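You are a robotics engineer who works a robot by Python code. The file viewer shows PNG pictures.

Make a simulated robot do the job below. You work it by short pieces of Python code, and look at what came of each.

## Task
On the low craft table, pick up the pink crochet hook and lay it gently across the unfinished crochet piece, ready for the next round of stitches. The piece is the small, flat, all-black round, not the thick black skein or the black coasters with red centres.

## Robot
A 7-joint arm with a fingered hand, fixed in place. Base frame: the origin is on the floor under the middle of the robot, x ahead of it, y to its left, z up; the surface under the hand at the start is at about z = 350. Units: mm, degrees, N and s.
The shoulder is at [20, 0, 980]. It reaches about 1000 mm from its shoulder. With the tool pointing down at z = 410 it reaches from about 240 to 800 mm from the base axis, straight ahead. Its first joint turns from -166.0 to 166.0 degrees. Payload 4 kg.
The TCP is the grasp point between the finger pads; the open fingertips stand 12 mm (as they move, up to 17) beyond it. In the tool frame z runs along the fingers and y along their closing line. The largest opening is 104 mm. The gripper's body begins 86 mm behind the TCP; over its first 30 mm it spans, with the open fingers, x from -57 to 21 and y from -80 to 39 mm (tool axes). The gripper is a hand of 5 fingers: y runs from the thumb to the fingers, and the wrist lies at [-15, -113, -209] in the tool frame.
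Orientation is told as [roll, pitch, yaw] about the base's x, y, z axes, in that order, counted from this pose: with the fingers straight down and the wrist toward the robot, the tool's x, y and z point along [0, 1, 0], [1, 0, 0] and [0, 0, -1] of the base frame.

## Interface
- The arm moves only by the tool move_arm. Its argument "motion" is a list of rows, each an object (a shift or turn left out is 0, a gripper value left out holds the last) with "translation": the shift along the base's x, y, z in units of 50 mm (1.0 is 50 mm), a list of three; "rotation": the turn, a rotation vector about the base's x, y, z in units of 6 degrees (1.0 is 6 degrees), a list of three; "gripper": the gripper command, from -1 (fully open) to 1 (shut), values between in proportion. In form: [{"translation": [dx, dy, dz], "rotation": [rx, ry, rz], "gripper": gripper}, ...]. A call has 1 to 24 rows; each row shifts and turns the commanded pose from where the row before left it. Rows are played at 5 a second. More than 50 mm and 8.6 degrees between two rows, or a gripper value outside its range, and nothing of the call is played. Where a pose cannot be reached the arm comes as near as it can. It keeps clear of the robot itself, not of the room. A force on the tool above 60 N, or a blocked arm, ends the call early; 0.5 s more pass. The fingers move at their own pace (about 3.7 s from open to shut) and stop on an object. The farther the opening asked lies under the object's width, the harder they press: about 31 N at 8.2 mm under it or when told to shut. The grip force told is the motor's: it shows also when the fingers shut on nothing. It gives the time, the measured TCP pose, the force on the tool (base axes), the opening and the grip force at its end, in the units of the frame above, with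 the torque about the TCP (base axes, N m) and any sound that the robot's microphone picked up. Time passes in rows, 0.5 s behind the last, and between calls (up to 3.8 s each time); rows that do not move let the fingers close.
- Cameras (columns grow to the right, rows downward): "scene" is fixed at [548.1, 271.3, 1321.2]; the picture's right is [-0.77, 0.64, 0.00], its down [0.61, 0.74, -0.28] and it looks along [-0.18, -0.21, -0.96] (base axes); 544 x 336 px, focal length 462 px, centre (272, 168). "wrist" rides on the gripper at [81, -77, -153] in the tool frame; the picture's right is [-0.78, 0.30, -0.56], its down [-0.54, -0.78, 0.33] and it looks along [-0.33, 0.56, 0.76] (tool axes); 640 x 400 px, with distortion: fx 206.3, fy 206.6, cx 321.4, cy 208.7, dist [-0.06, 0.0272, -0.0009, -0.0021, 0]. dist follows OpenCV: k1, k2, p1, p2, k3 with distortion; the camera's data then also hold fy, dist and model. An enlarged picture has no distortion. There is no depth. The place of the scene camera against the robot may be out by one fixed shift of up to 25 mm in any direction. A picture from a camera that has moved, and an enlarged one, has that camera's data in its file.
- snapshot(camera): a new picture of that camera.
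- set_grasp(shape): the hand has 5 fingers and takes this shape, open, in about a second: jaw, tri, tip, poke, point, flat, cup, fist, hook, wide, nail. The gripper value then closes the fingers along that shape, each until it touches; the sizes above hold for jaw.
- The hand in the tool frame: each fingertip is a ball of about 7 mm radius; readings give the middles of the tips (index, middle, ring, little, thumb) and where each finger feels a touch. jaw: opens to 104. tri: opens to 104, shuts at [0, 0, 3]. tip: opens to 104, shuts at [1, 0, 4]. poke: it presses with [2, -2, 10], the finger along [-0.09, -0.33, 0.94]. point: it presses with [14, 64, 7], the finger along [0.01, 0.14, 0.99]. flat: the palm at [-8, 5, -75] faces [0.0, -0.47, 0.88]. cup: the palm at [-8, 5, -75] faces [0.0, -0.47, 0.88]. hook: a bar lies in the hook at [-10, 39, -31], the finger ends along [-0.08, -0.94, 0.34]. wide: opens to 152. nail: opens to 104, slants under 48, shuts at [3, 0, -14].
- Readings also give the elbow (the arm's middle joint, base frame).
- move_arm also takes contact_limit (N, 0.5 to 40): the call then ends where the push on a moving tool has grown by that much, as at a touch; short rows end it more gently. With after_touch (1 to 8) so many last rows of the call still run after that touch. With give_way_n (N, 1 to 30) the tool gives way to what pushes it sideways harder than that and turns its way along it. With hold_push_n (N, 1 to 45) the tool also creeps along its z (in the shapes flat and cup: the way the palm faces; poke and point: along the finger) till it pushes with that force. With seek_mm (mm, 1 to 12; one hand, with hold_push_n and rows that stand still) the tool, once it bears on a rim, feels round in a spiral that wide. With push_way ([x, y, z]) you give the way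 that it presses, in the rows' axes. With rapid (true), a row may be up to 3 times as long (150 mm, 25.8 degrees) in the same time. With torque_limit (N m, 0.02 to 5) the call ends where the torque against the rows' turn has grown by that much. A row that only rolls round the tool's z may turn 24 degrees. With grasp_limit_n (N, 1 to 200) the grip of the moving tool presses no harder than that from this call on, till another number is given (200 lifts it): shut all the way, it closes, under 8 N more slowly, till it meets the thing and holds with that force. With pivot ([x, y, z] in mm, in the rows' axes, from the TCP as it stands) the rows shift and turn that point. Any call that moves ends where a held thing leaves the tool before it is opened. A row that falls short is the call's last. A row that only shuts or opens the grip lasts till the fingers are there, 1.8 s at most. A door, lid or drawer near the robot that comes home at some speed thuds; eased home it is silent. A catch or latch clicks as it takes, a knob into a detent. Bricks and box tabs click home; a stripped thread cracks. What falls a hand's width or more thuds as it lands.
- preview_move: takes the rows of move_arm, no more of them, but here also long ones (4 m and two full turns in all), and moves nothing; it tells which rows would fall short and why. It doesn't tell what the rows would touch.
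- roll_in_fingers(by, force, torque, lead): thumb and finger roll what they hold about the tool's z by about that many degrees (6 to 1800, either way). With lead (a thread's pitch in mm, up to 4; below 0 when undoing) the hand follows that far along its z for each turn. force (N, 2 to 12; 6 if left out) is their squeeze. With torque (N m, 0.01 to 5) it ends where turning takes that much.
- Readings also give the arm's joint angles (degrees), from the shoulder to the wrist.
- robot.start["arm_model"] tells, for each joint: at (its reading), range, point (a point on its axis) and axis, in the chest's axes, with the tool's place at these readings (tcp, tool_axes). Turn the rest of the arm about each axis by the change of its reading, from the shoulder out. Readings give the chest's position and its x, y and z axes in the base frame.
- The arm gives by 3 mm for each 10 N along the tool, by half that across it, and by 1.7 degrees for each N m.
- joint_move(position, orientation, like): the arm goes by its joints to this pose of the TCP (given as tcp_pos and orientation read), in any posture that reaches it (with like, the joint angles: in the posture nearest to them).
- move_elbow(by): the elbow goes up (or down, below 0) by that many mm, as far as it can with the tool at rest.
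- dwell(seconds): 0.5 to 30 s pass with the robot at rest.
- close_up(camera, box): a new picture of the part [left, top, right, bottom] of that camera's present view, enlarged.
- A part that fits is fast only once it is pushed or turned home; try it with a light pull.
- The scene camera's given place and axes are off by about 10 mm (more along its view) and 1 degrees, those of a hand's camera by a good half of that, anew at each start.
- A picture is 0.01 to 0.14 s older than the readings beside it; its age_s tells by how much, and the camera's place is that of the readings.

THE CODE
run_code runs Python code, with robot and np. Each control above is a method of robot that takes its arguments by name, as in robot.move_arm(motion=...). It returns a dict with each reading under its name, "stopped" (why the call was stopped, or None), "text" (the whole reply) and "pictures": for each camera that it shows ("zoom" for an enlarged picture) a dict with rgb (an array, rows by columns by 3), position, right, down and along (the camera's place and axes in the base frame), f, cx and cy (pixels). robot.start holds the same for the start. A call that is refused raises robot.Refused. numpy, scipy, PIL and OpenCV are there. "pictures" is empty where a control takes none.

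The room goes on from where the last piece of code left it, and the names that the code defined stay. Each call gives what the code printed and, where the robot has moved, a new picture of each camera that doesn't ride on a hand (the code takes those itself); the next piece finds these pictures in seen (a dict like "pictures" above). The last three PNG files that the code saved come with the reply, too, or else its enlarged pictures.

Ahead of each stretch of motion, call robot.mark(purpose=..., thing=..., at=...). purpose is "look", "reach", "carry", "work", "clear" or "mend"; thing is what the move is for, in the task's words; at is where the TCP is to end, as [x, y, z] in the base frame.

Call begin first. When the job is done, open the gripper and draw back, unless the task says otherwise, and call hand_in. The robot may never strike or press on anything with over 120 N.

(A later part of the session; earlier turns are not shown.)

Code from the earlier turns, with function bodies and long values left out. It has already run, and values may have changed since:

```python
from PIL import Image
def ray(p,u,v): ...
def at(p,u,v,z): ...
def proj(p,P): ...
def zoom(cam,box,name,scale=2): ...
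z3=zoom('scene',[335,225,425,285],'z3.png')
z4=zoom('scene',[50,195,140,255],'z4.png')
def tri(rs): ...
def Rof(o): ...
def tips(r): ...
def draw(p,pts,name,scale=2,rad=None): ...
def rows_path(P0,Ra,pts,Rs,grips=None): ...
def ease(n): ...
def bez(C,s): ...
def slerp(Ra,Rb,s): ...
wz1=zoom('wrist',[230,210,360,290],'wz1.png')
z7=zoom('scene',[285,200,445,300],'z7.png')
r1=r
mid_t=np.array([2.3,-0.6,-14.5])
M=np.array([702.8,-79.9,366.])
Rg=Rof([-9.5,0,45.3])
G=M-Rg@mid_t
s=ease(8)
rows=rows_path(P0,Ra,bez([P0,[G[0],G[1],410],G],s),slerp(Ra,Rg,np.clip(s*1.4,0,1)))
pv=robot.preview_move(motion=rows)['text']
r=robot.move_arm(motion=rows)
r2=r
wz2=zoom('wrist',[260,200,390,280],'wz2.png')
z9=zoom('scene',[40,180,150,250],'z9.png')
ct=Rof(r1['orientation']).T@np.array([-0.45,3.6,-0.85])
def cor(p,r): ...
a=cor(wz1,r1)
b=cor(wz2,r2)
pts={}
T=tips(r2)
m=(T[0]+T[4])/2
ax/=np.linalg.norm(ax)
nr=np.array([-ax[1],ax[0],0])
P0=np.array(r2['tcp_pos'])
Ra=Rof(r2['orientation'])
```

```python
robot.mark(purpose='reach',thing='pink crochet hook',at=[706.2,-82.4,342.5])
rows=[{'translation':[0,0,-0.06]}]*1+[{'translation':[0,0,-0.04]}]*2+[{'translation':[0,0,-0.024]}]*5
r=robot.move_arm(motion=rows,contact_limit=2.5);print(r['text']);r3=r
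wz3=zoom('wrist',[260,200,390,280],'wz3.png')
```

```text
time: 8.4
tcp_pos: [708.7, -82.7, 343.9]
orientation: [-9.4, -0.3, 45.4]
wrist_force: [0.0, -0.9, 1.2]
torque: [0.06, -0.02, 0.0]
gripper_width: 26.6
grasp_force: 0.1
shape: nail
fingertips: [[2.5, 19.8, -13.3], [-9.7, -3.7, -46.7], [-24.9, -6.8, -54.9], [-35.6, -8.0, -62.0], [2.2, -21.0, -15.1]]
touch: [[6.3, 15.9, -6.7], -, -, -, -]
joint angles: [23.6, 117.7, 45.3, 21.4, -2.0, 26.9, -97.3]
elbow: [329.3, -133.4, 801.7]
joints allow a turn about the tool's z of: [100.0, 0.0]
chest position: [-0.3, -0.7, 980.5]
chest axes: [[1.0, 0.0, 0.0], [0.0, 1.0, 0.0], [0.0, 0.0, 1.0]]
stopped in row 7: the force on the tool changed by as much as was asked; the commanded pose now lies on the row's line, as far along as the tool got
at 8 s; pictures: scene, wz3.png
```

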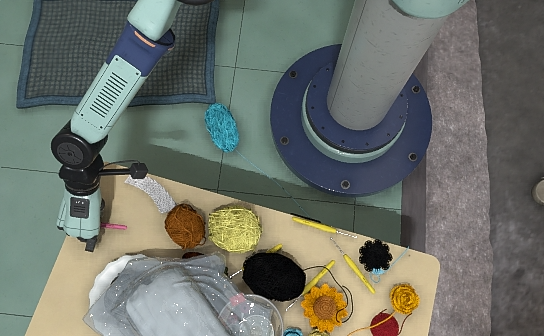

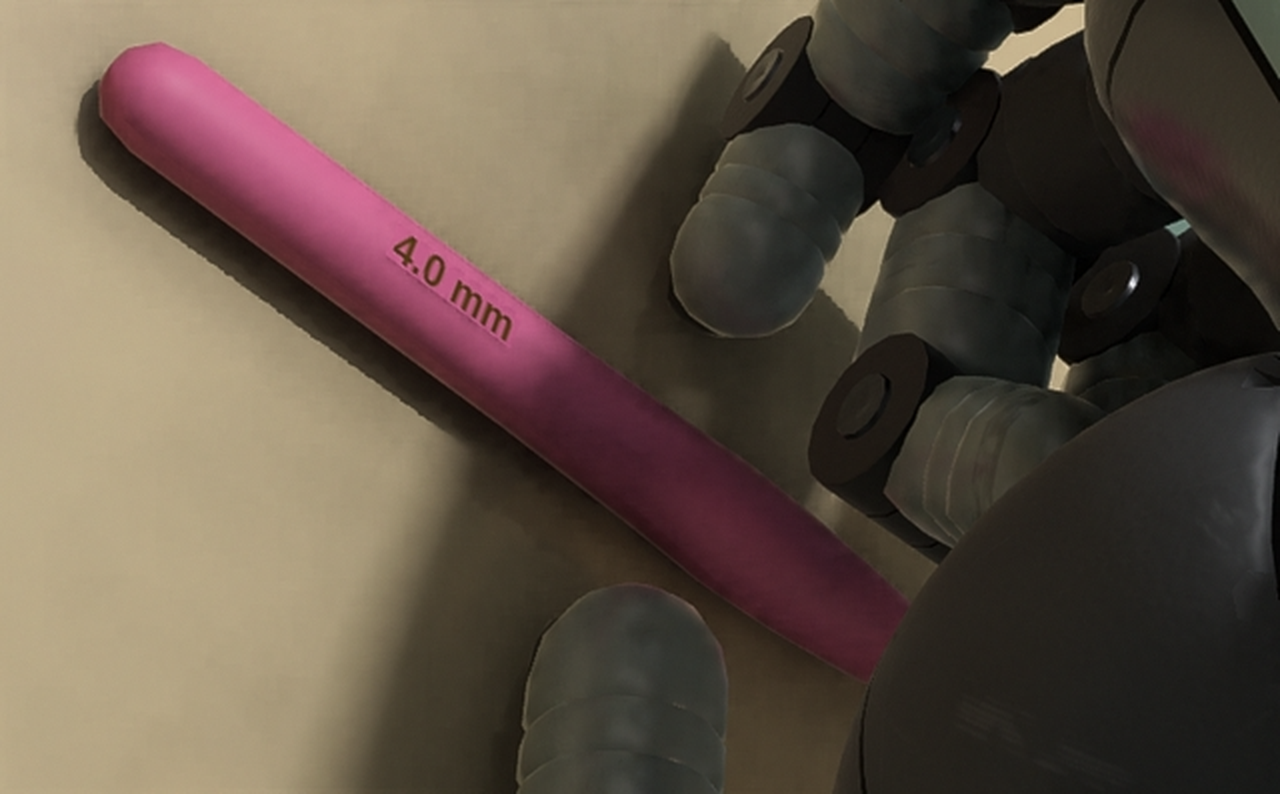

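```python
rows=[{'gripper':0.5}]*2+[{'gripper':1.0}]*3
r=robot.move_arm(motion=rows,hold_push_n=3,push_way=[0,0,-1],grasp_limit_n=5);print(r['text']);r4=r
wz4=zoom('wrist',[260,200,390,280],'wz4.png')
```

```text
time: 11.3
tcp_pos: [708.6, -82.6, 344.4]
orientation: [-9.4, -0.3, 45.4]
wrist_force: [0.5, 0.9, 3.5]
mean force: [0.32, 0.35, 2.59]
torque: [0.04, 0.0, 0.0]
gripper_width: 4.8
grasp_force: 4.8
shape: nail
fingertips: [[4.4, 6.5, -14.5], [-8.7, -2.8, -56.7], [-25.1, -4.9, -64.6], [-37.3, -5.8, -69.3], [4.1, -13.5, -14.8]]
touch: [[5.0, 5.1, -9.6], -, -, -, [1.7, -6.9, -10.3]]
joint angles: [23.7, 117.6, 45.2, 21.7, -2.0, 26.7, -97.3]
elbow: [327.9, -134.8, 803.6]
joints allow a turn about the tool's z of: [100.0, 0.0]
chest position: [-0.4, -0.7, 980.5]
chest axes: [[1.0, 0.0, 0.0001], [0.0, 1.0, 0.0], [-0.0001, 0.0, 1.0]]
at 11 s; pictures: scene, wz4.png
```

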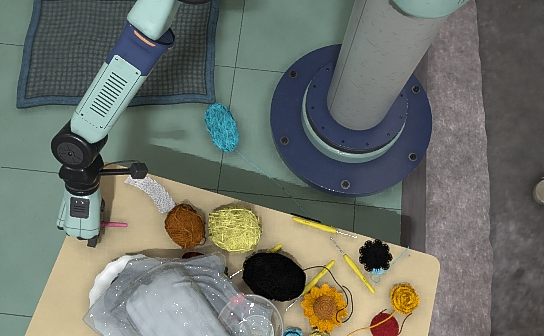

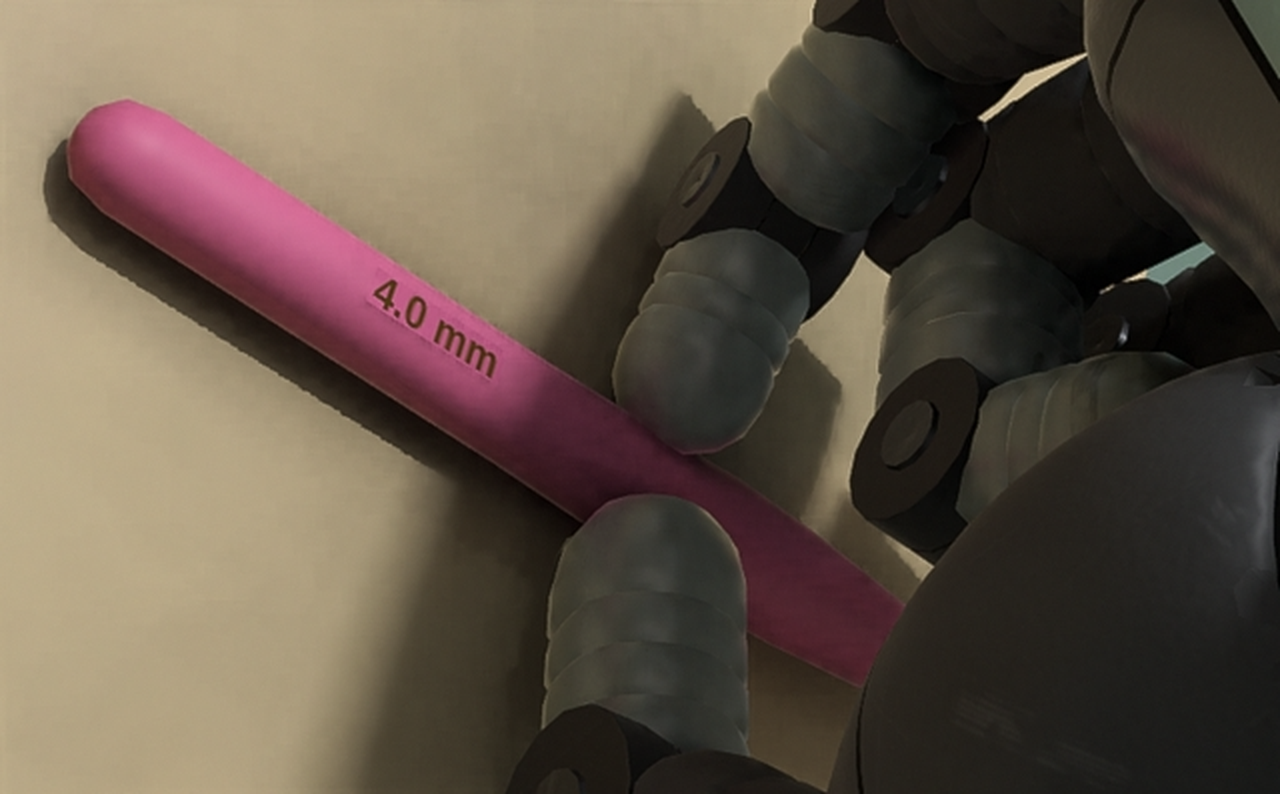

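```python
robot.mark(purpose='carry',thing='pink crochet hook',at=[708.6,-82.6,372.])
rows=[{'translation':[0,0,0.08]}]+[{'translation':[0,0,0.16]}]*3
r=robot.move_arm(motion=rows);print(r['text']);r5=r
wz5=zoom('wrist',[260,200,390,280],'wz5.png')
z10=zoom('scene',[30,180,140,250],'z10.png')
```

```text
time: 12.7
tcp_pos: [707.1, -84.1, 371.2]
orientation: [-9.4, -0.3, 45.4]
wrist_force: [-0.3, 0.2, -0.2]
torque: [-0.03, -0.01, -0.05]
gripper_width: 4.0
grasp_force: 2.9
shape: nail
fingertips: [[4.4, 6.5, -14.5], [-8.7, -4.0, -54.1], [-24.9, -5.3, -61.3], [-36.8, -7.2, -67.2], [2.8, -11.5, -15.2]]
touch: [[2.2, 2.1, -10.3], -, -, -, [3.4, -6.9, -10.2]]
joint angles: [27.2, 112.1, 42.7, 32.0, -2.8, 22.7, -94.7]
elbow: [333.3, -158.0, 835.7]
joints allow a turn about the tool's z of: [120.0, -10.0]
chest position: [-0.3, -0.7, 980.5]
chest axes: [[1.0, 0.0, 0.0], [0.0, 1.0, 0.0], [0.0, 0.0, 1.0]]
at 13 s; pictures: scene, wz5.png, z10.png
```

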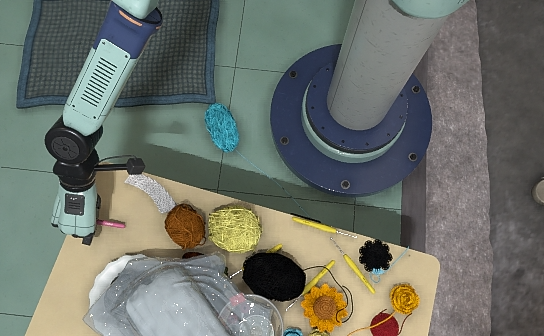

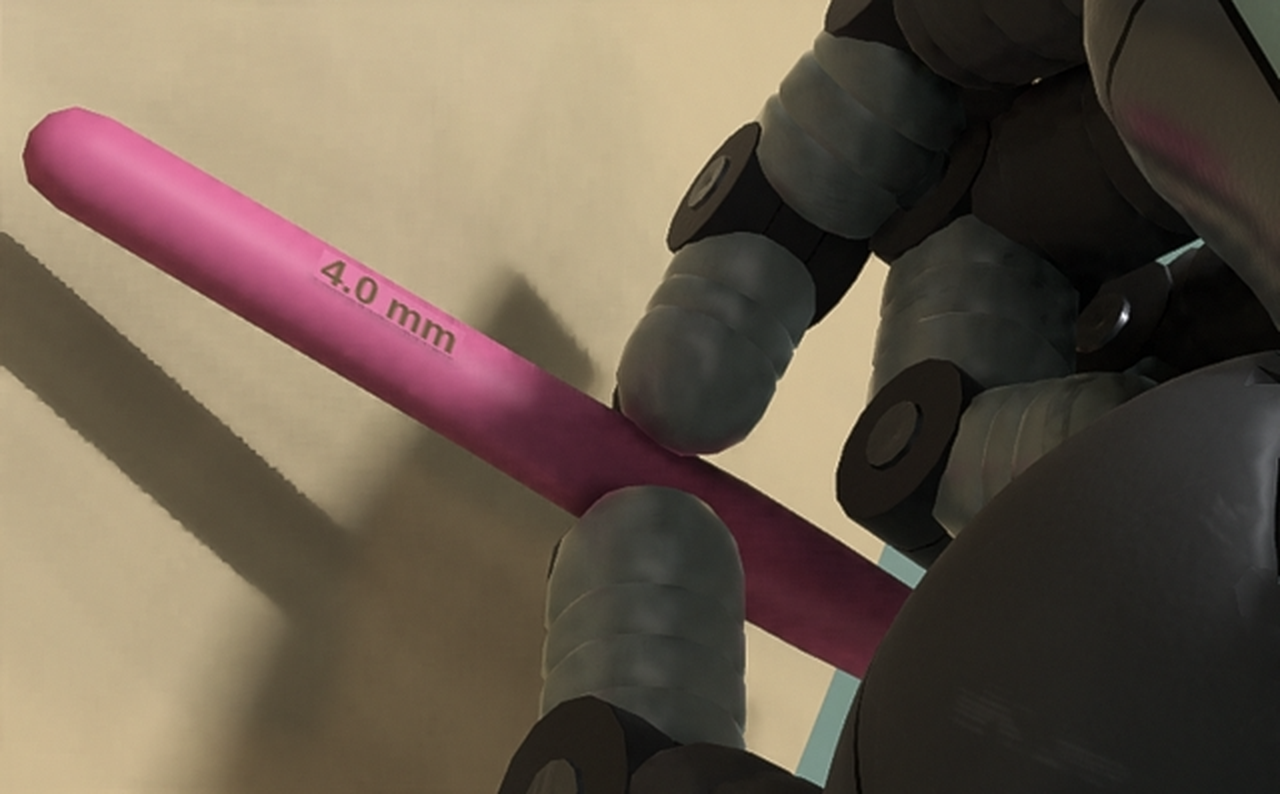

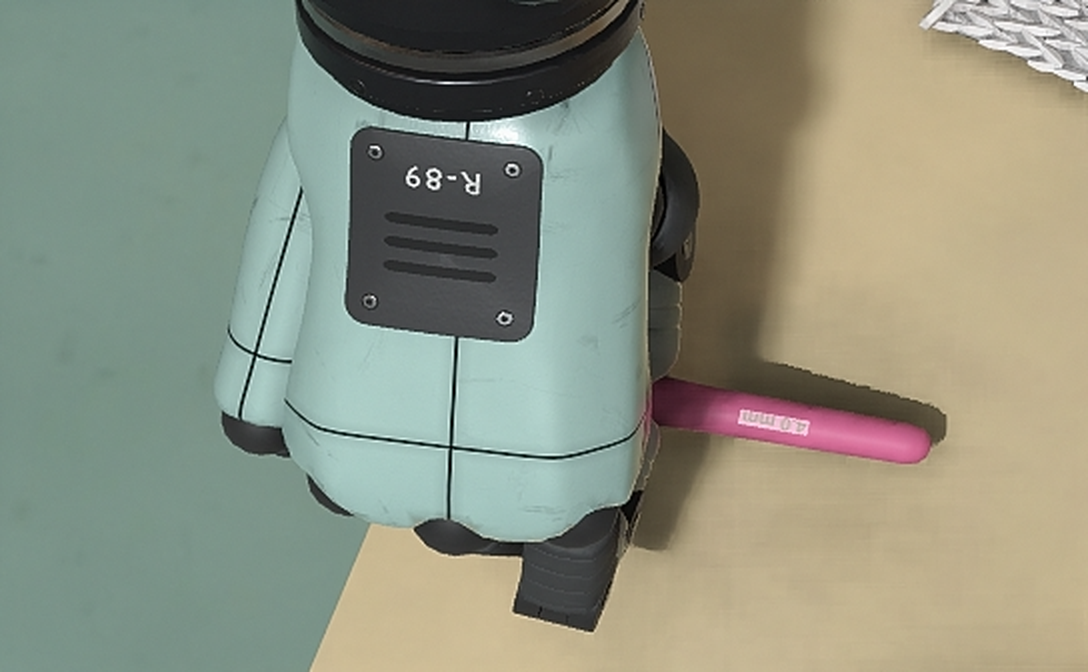

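```python
wz6=zoom('wrist',[260,200,390,280],'wz6.png')
def pink(p):
    x=p['rgb'].astype(float);return (x[...,0]>1.35*x[...,1])&(x[...,2]>1.1*x[...,1])&(x[...,0]>40)
for p in (wz4,wz5,wz6):
    m=pink(p);m[:,250:]=False;v,u=np.nonzero(m);print(u.min(),v.min(),u.mean(),v.mean())
so=pts['e']-at(z4,882/2,362/2,354.3);so[2]=0;print(so)
def scor(p,o):
    q=dict(p);q['position']=np.array(p['position'])+o;return q
def totool(P,r): return Rof(r['orientation']).T@(P-np.array(r['tcp_pos']))
for n,u1,u2 in [('e',(77,160),(909,444)),('4',(332,273),(801,427)),('m',(449,340),(743,417))]:
    P,err=tri([ray(cor(wz5,r5),u1[0]/2,u1[1]/2),ray(scor(z10,so),u2[0]/2,u2[1]/2)]);print(n,P,err,totool(P,r5))
for n,u1,u2 in [('e',(119,122),(835,455)),('4',(364,269),(726,441)),('m',(462,345),(673,436))]:
    P,err=tri([ray(cor(wz2,r2),u1[0]/2,u1[1]/2),ray(scor(z9,so),u2[0]/2,u2[1]/2)]);print('before',n,P,err,totool(P,r4))
w=robot.snapshot(camera='wrist')['pictures']['wrist'];draw(w,[],'w.png')
```

```text
37 50 145.78621659634317 129.77215189873417
14 54 134.82461610413907 135.55327773014264
14 54 134.99727201870616 135.60576773187842
[-27.1  -0.2   0. ]
e [663.9 -43.1 364.6] [0.3, 0.3] [59.8 -1.1 -3.2]
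4 [678.  -57.4 375.1] [0.1, 0.1] [ 38.3  -1.3 -10.3]
m [685.6 -65.5 378.5] [0.3, 0.3] [ 26.8  -1.8 -11.9]
before e [663.2 -41.5 353.7] [0.2, 0.2] [ 58.9  -2.6 -19.1]
before 4 [678.9 -57.5 358.6] [0.0, 0.0] [ 35.9  -2.9 -20.4]
before m [687.2 -65.7 358.3] [0.1, 0.1] [ 24.4  -3.  -18.2]
at 13 s; pictures: wz6.png, w.png
```

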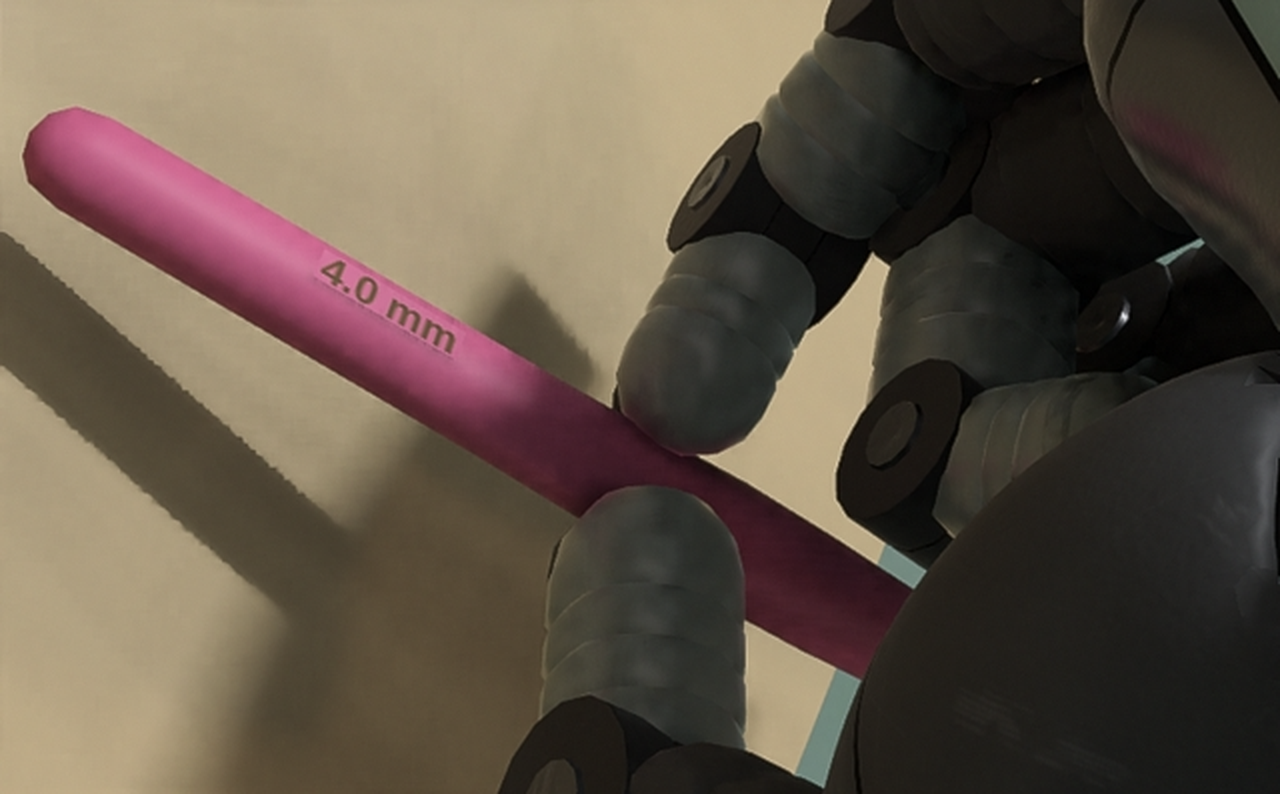

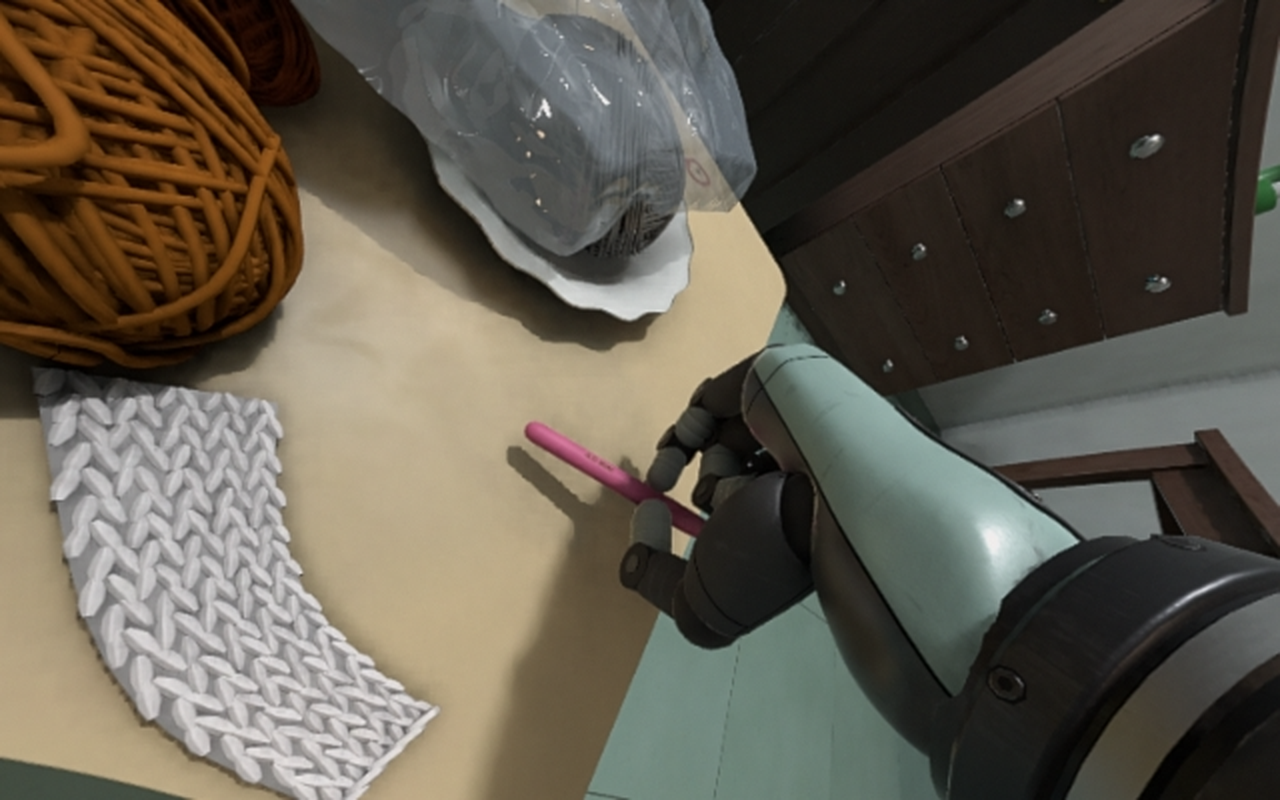

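```python
def trap(n,f=0.3):
    t=(np.arange(n)+0.5)/n;v=np.minimum(1,np.minimum(t,1-t)/f);v=np.sin(v*np.pi/2)**1.3;return np.cumsum(v)/v.sum()
g_t=np.array([3,-2.4,-10.2])
C=at(z3,495/2,348/2,354)+np.array([-28.5,-10,0]);print(C)
Rp=Rof([6,0,25]);Hh=np.array([C[0],C[1],425.])-Rp@g_t
P0=np.array(r5['tcp_pos']);Ra=Rof(r5['orientation'])
s=trap(24)
path=bez([P0,[700,-80,560],[500,50,560],[310,290,520],Hh],s)
print(np.array(path))
rows=rows_path(P0,Ra,path,slerp(Ra,Rp,np.clip(s*1.3,0,1)))
pv=robot.preview_move(motion=rows)['text'];print(pv)
assert pv.startswith('every')
robot.mark(purpose='carry',thing='pink crochet hook',at=[float(Hh[0]),float(Hh[1]),349.])
r=robot.move_arm(motion=rows);print(r['text']);r6=r
w6=robot.snapshot(camera='wrist')['pictures']['wrist'];draw(w6,[],'w6.png')
wz7=zoom('wrist',[230,195,390,295],'wz7.png')
z11=zoom('scene',[310,205,450,295],'z11.png')
```

```text
[296.6 327.8 354. ]
[[707.  -84.  373.4]
 [706.4 -83.7 382.2]
 [704.4 -82.4 398.5]
 [698.9 -78.7 421.5]
 [687.4 -70.7 448.4]
 [668.4 -56.8 474.6]
 [643.4 -37.5 495.7]
 [615.7 -15.  510.6]
 [587.2   9.1 520.3]
 [558.5  34.5 526.1]
 [530.1  60.5 528.9]
 [502.1  87.2 529.1]
 [474.6 114.4 527.1]
 [447.8 141.9 523.1]
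 [421.6 169.7 517.2]
 [396.2 197.8 509.3]
 [371.9 226.  499. ]
 [349.1 253.7 486.2]
 [329.6 279.  471. ]
 [314.9 299.7 454.4]
 [305.6 314.4 438. ]
 [301.2 322.8 424.5]
 [299.8 326.3 416.6]
 [299.6 327.1 414.5]]
every row is in reach
fingertips at the last pose, as now bent (base frame): [[304.0, 333.0, 429.0], [301.0, 313.0, 467.0], [306.0, 297.0, 472.0], [311.0, 285.0, 477.0], [287.0, 324.0, 429.0]]
time: 18.0
tcp_pos: [299.0, 328.0, 414.0]
orientation: [6.0, 0.1, 25.0]
wrist_force: [0.1, -0.4, 0.5]
torque: [0.01, -0.01, -0.03]
gripper_width: 4.2
grasp_force: 2.8
shape: nail
fingertips: [[4.4, 6.5, -14.5], [-8.1, -3.4, -54.2], [-25.8, -4.6, -60.8], [-35.7, -6.7, -66.4], [2.8, -11.5, -15.2]]
touch: [[0.6, 1.8, -8.6], -, -, -, [2.6, -7.0, -10.2]]
joint angles: [-4.9, 105.1, 38.2, 102.4, 11.1, -60.1, -46.8]
elbow: [387.5, 29.7, 883.0]
joints allow a turn about the tool's z of: [280.0, -240.0]
chest position: [-0.3, -0.7, 980.5]
chest axes: [[1.0, 0.0, 0.0], [0.0, 1.0, 0.0], [0.0, 0.0, 1.0]]
at 18 s; pictures: scene, w6.png, wz7.png, z11.png
```

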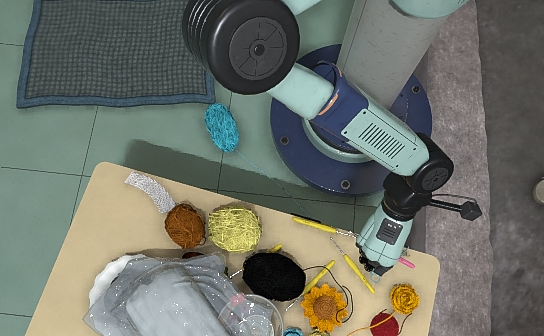

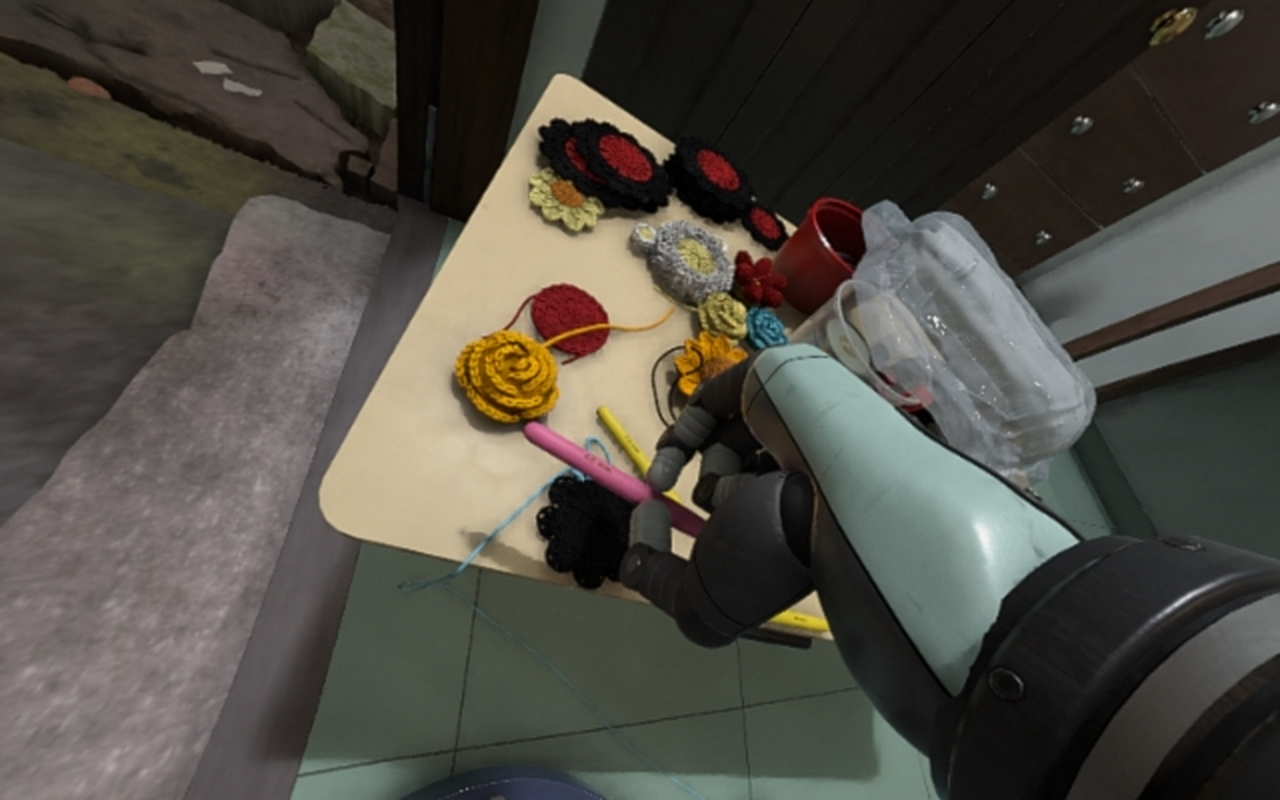

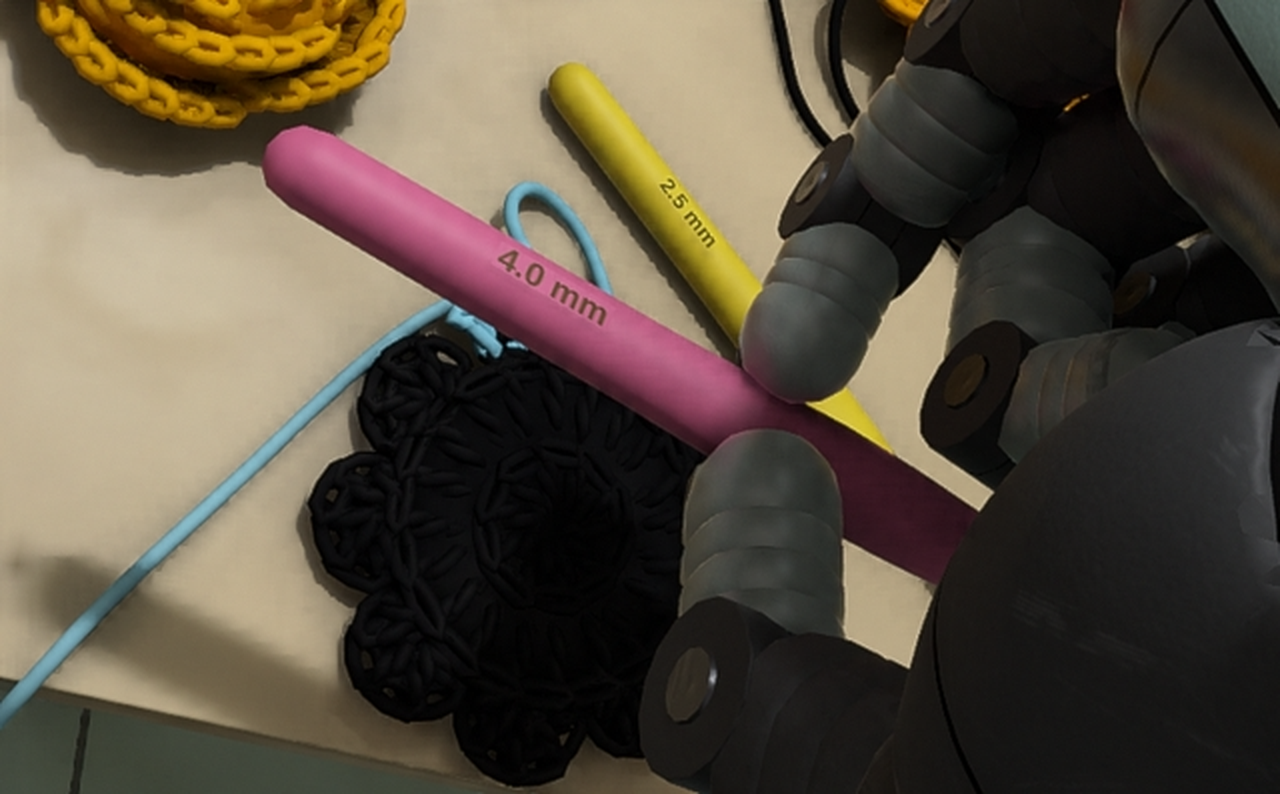

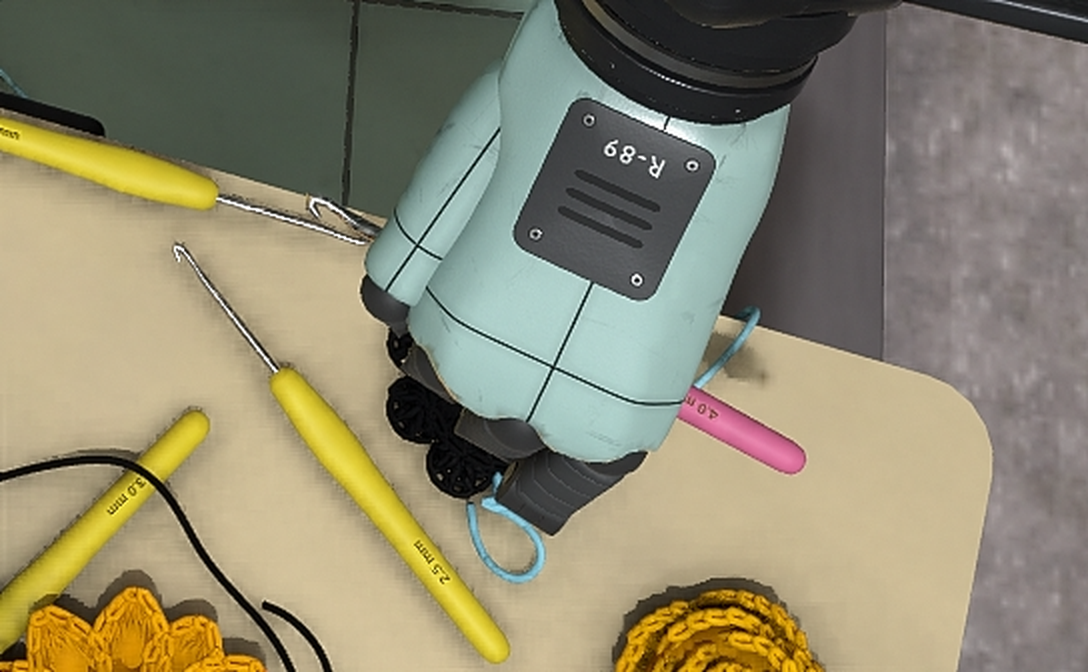

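```python
c=cor(wz7,r6)
for n,uw,ps,us,z in [('cen',(558,528),z3,(492,346),354),('yend',(572,88),z7,(598,615),354),('loop',(527,189),z3,(517,641),352),('pet',(318,510),z3,(682,370),353)]:
    A=at(c,uw[0]/2,uw[1]/2,z);B=at(ps,us[0]/2,us[1]/2,z);print(n,A,B,A-B)
Rr=Rof(r6['orientation']);Pr=np.array(r6['tcp_pos'])
e_t=np.array([59.8,-1.1,-3.2])
E=Pr+Rr@e_t;print('butt',E,proj(c,E)*2,'seen (306,169)', E-at(z11,789/2,457/2,E[2]))
so2=E-at(z11,789/2,457/2,E[2])
Tp=at(z11,309/2,200/2,426)+so2;print('tip',Tp,np.linalg.norm(Tp-E),np.degrees(np.arctan2(*(Tp-E)[[1,0]])),'grasp',Pr+Rr@g_t)
```

```text
cen [301.1 327.4 354. ] [325.3 337.2 354. ] [-24.2  -9.7   0. ]
yend [351.  378.2 354. ] [377.6 386.2 354. ] [-26.6  -8.    0. ]
loop [333.6 369.6 352. ] [357.6 379.  352. ] [-24.   -9.4   0. ]
pet [276.1 351.8 353. ] [301.  362.8 353. ] [-24.9 -10.9   0. ]
butt [273.  381.1 423.4] [300.1 174. ] seen (306,169) [-26.5 -11.    0. ]
tip [323.9 254.3 426. ] 136.67010026279794 -68.14060444571538 grasp [296.  328.7 424.5]
at 18 s; pictures: none, as the robot has not moved
```

```python
C=np.array([301.,327.5,367.])
Rp=Rof([6.5,0,27]);G=C-Rp@g_t
robot.mark(purpose='carry',thing='pink crochet hook',at=[float(G[0]),float(G[1]),348.])
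s=ease(7)
rows=rows_path(Pr,Rr,bez([Pr,[G[0],G[1],390],G],s),slerp(Rr,Rp,np.clip(s*1.4,0,1)))
r=robot.move_arm(motion=rows);print(r['text']);r7=r
wz8=zoom('wrist',[240,195,400,295],'wz8.png')
z12=zoom('scene',[310,205,450,295],'z12.png')
```

```text
time: 19.8
tcp_pos: [303.1, 327.1, 356.2]
orientation: [6.3, -0.2, 27.0]
wrist_force: [0.0, 0.0, 0.4]
torque: [0.02, -0.03, -0.01]
gripper_width: 4.2
grasp_force: 3.1
shape: nail
fingertips: [[4.4, 6.5, -14.5], [-8.1, -3.4, -54.2], [-25.8, -4.6, -60.8], [-35.7, -6.7, -66.4], [2.8, -11.5, -15.2]]
touch: [[0.7, 2.4, -9.3], -, -, -, [2.8, -7.4, -10.2]]
joint angles: [-11.5, 107.7, 31.4, 93.3, 6.7, -54.4, -37.4]
elbow: [378.3, 71.2, 860.9]
joints allow a turn about the tool's z of: [330.0, -60.0]
chest position: [-0.3, -0.7, 980.5]
chest axes: [[1.0, 0.0, 0.0], [0.0, 1.0, 0.0], [0.0, 0.0, 1.0]]
at 20 s; pictures: scene, wz8.png, z12.png
```

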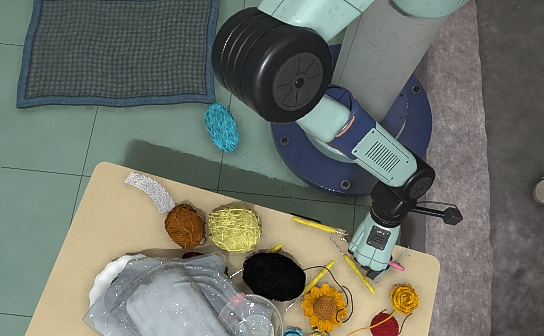

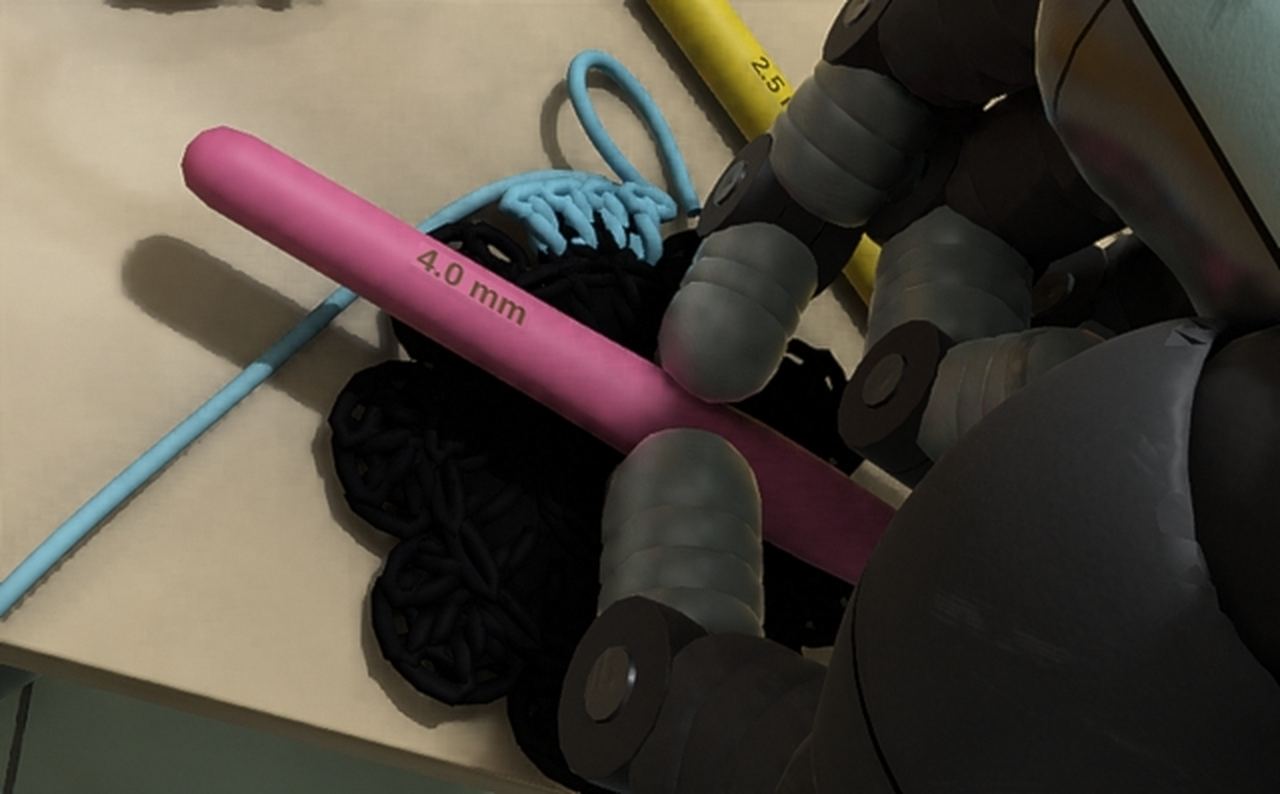

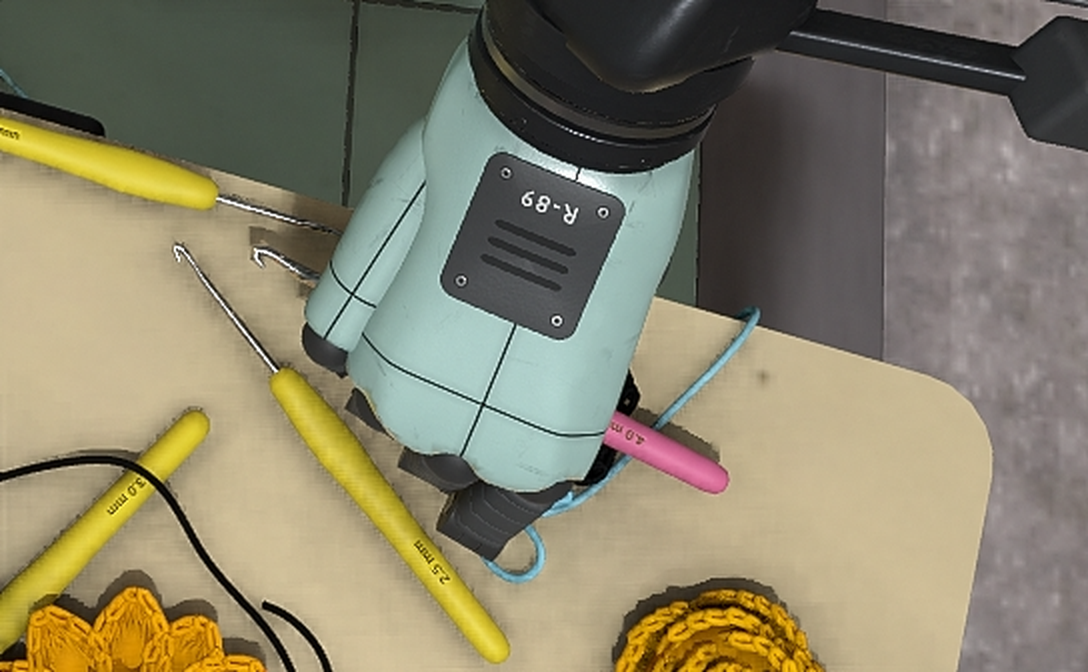

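```python
d=cor(wz8,r7)
for n,u1,u2 in [('pet',(331,503),(357,412)),('pet2',(366,661),(394,632)),('loop',(527,189),(594,59))]:
    print(n,tri([ray(c,u1[0]/2,u1[1]/2),ray(d,u2[0]/2,u2[1]/2)]))
rows=[{'translation':[0,0,-0.04]}]*2+[{'translation':[0,0,-0.02]}]*2+[{'translation':[0,0,-0.014]}]*8
r=robot.move_arm(motion=rows,contact_limit=1.0);print(r['text']);r8=r
wz9=zoom('wrist',[240,195,400,295],'wz9.png')
```

```text
pet (array([280.3, 351.2, 346.4]), [0.0, 0.0])
pet2 (array([276.4, 328.2, 325.3]), [0.8, 0.8])
loop (array([338. , 369.5, 344.7]), [0.4, 0.4])
time: 22.1
tcp_pos: [304.6, 326.9, 349.1]
orientation: [6.2, -0.2, 27.0]
wrist_force: [0.0, 0.6, 1.1]
torque: [-0.01, -0.03, -0.04]
gripper_width: 3.8
grasp_force: 3.1
shape: nail
fingertips: [[4.4, 6.5, -14.5], [-8.1, -3.4, -54.2], [-25.8, -4.6, -60.8], [-35.7, -6.7, -66.4], [2.8, -11.5, -15.2]]
touch: [[1.4, 2.8, -9.2], -, -, -, [3.0, -6.2, -10.8]]
joint angles: [-11.8, 108.4, 31.1, 92.1, 6.3, -54.0, -37.1]
elbow: [370.9, 73.0, 860.6]
joints allow a turn about the tool's z of: [330.0, -60.0]
chest position: [-0.3, -0.7, 980.5]
chest axes: [[1.0, 0.0, 0.0], [0.0, 1.0, 0.0], [0.0, 0.0, 1.0]]
stopped in row 9: the force on the tool changed by as much as was asked; the commanded pose now lies on the row's line, as far along as the tool got
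at 22 s; pictures: scene, wz9.png
```

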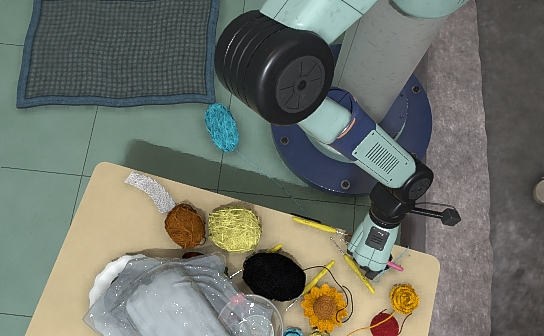

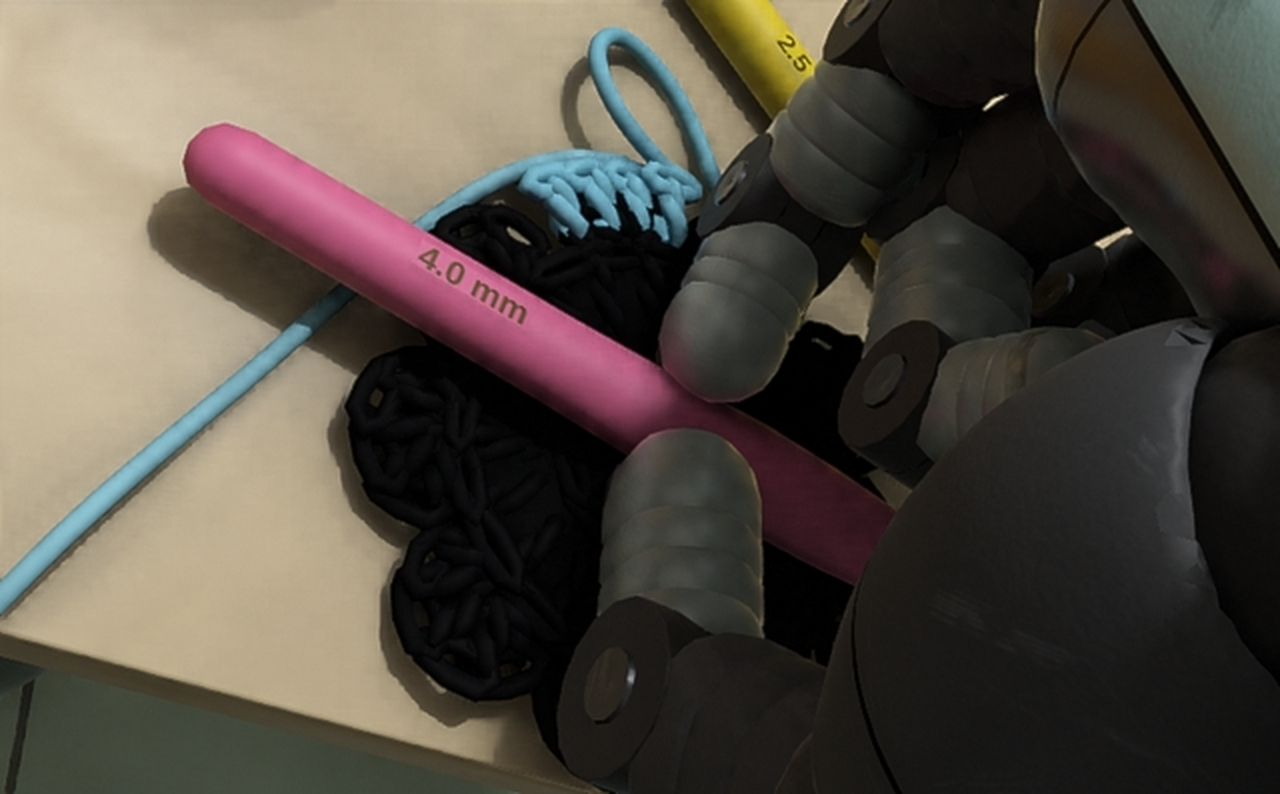

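```python
robot.mark(purpose='clear',thing='pink crochet hook',at=[304.6,326.9,375.])
rows=[{'gripper':0.82},{'gripper':0.7},{'gripper':0.56},{'translation':[0,0,0.04]},{'translation':[0,0,0.12]},{'translation':[0,0,0.18]},{'translation':[0,0,0.18]}]
r=robot.move_arm(motion=rows);print(r['text']);r9=r
wz10=zoom('wrist',[240,195,400,295],'wz10.png')
z13=zoom('scene',[310,205,450,295],'z13.png')
```

```text
time: 24.9
tcp_pos: [304.1, 327.0, 376.4]
orientation: [6.2, -0.2, 26.8]
wrist_force: [0.3, 1.0, -0.2]
torque: [0.03, 0.01, 0.01]
gripper_width: 21.9
grasp_force: 0.0
shape: nail
fingertips: [[3.0, 18.2, -14.1], [-8.6, -4.4, -47.5], [-25.4, -7.5, -54.9], [-36.3, -8.5, -61.6], [3.4, -18.8, -15.3]]
joint angles: [-11.3, 105.0, 31.6, 96.4, 8.0, -55.3, -37.5]
elbow: [380.3, 72.7, 882.2]
joints allow a turn about the tool's z of: [330.0, -60.0]
chest position: [-0.3, -0.7, 980.5]
chest axes: [[1.0, 0.0, 0.0], [0.0, 1.0, 0.0], [0.0, 0.0, 1.0]]
at 25 s; pictures: scene, wz10.png, z13.png
```

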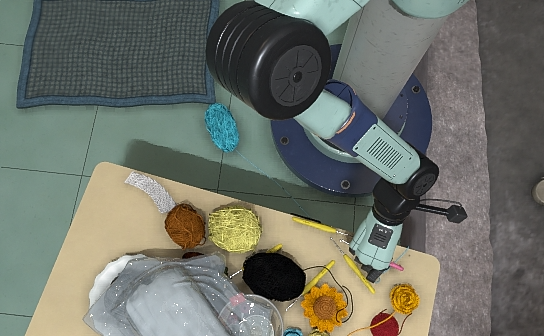

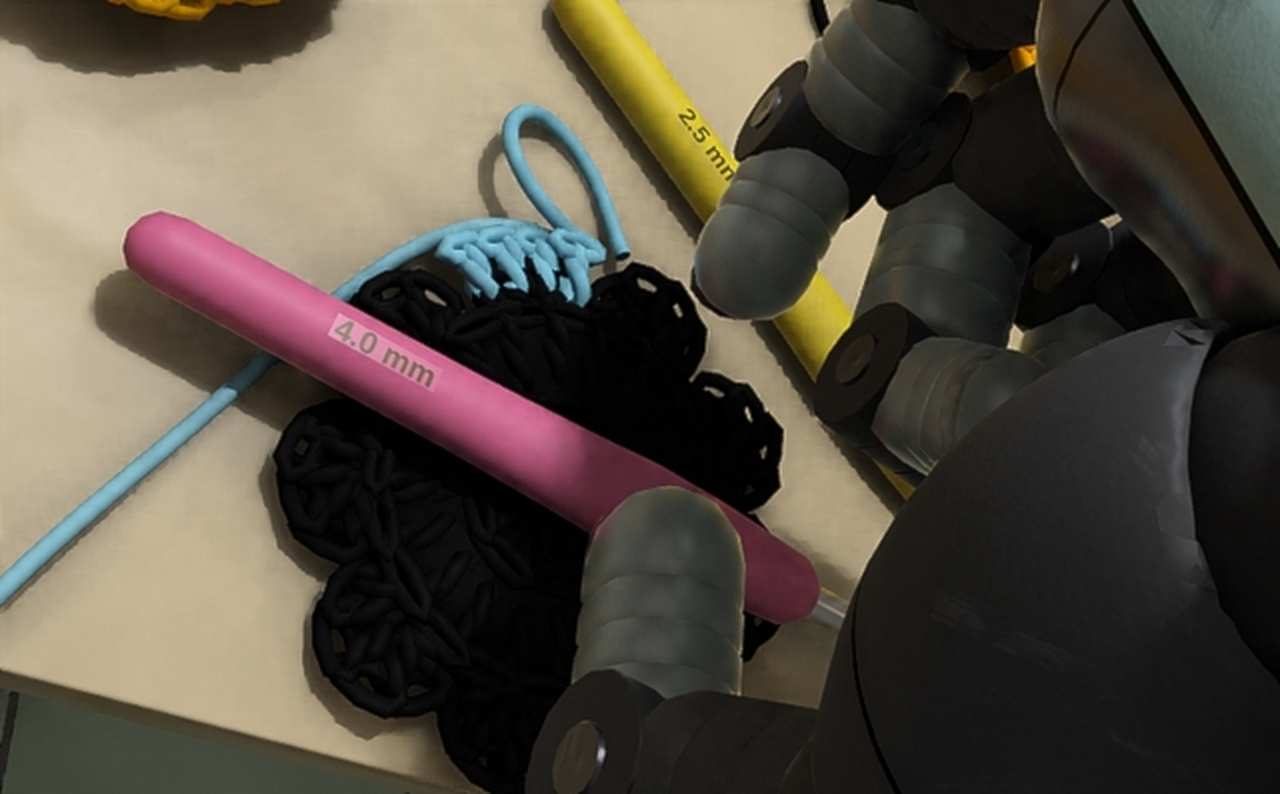

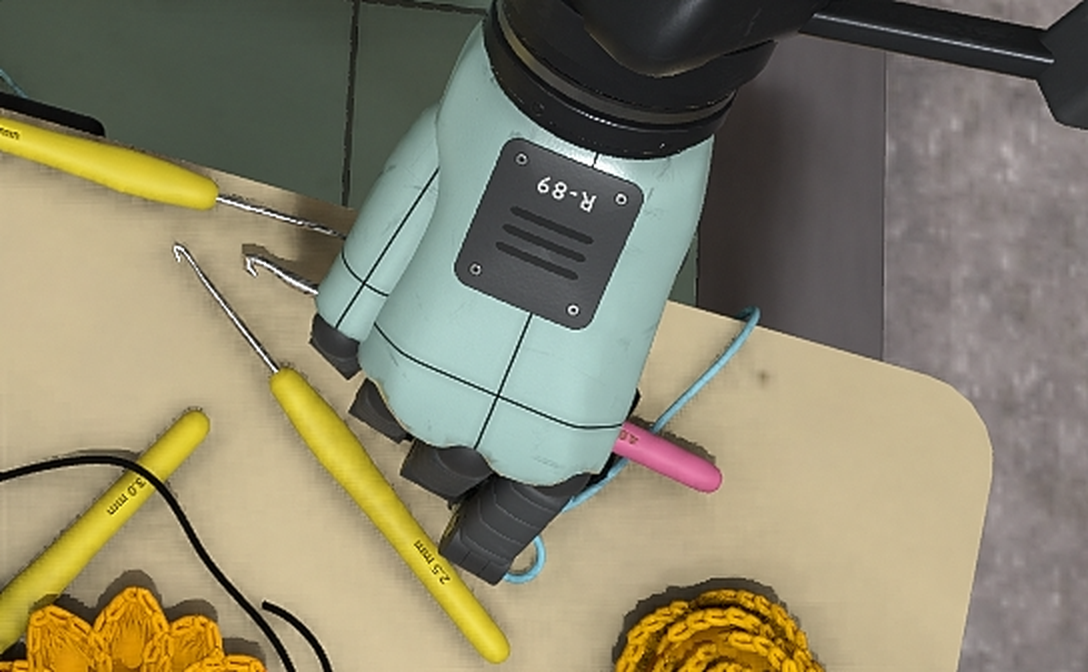

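```python
Q=np.array([285,315,540.])
robot.mark(purpose='clear',thing='pink crochet hook',at=list(map(float,Q)))
Pr=np.array(r9['tcp_pos']);Rr=Rof(r9['orientation'])
s=ease(8)
rows=rows_path(Pr,Rr,bez([Pr,[Pr[0],Pr[1],470],Q],s),[Rr]*8,[None,None]+[-1]*6)
pv=robot.preview_move(motion=rows)['text'];print(pv);assert pv.startswith('every')
r=robot.move_arm(motion=rows);print(r['text']);r10=r
z14=zoom('scene',[285,200,445,300],'z14.png')
wz11=zoom('wrist',[200,215,340,305],'wz11.png')
sp=robot.snapshot(camera='scene')['pictures']['scene']
Image.fromarray(np.vstack([robot.start['pictures']['scene']['rgb'][140:],sp['rgb'][140:]])).resize((1088,784),Image.LANCZOS).save('cmp.png')
```

```text
every row is in reach
fingertips at the last pose, as now bent (base frame): [[300.0, 324.0, 554.0], [287.0, 301.0, 585.0], [293.0, 284.0, 591.0], [296.0, 273.0, 597.0], [267.0, 307.0, 555.0]]
time: 26.9
tcp_pos: [284.9, 315.9, 540.0]
orientation: [6.2, -0.2, 26.8]
wrist_force: [-0.7, -0.2, 0.7]
torque: [-0.01, -0.03, 0.0]
gripper_width: 98.9
grasp_force: 0.1
shape: nail
fingertips: [[0.9, 58.2, 2.2], [-8.6, -4.4, -47.5], [-25.4, -7.5, -54.9], [-36.3, -8.5, -61.6], [0.0, -59.0, 1.9]]
joint angles: [-7.4, 84.5, 39.0, 120.9, 20.5, -61.7, -41.0]
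elbow: [393.7, 46.3, 1016.4]
joints allow a turn about the tool's z of: [290.0, -250.0]
chest position: [-0.3, -0.7, 980.5]
chest axes: [[1.0, 0.0, 0.0], [0.0, 1.0, 0.0], [0.0, 0.0, 1.0]]
at 27 s; pictures: scene, z14.png, wz11.png, cmp.png
```

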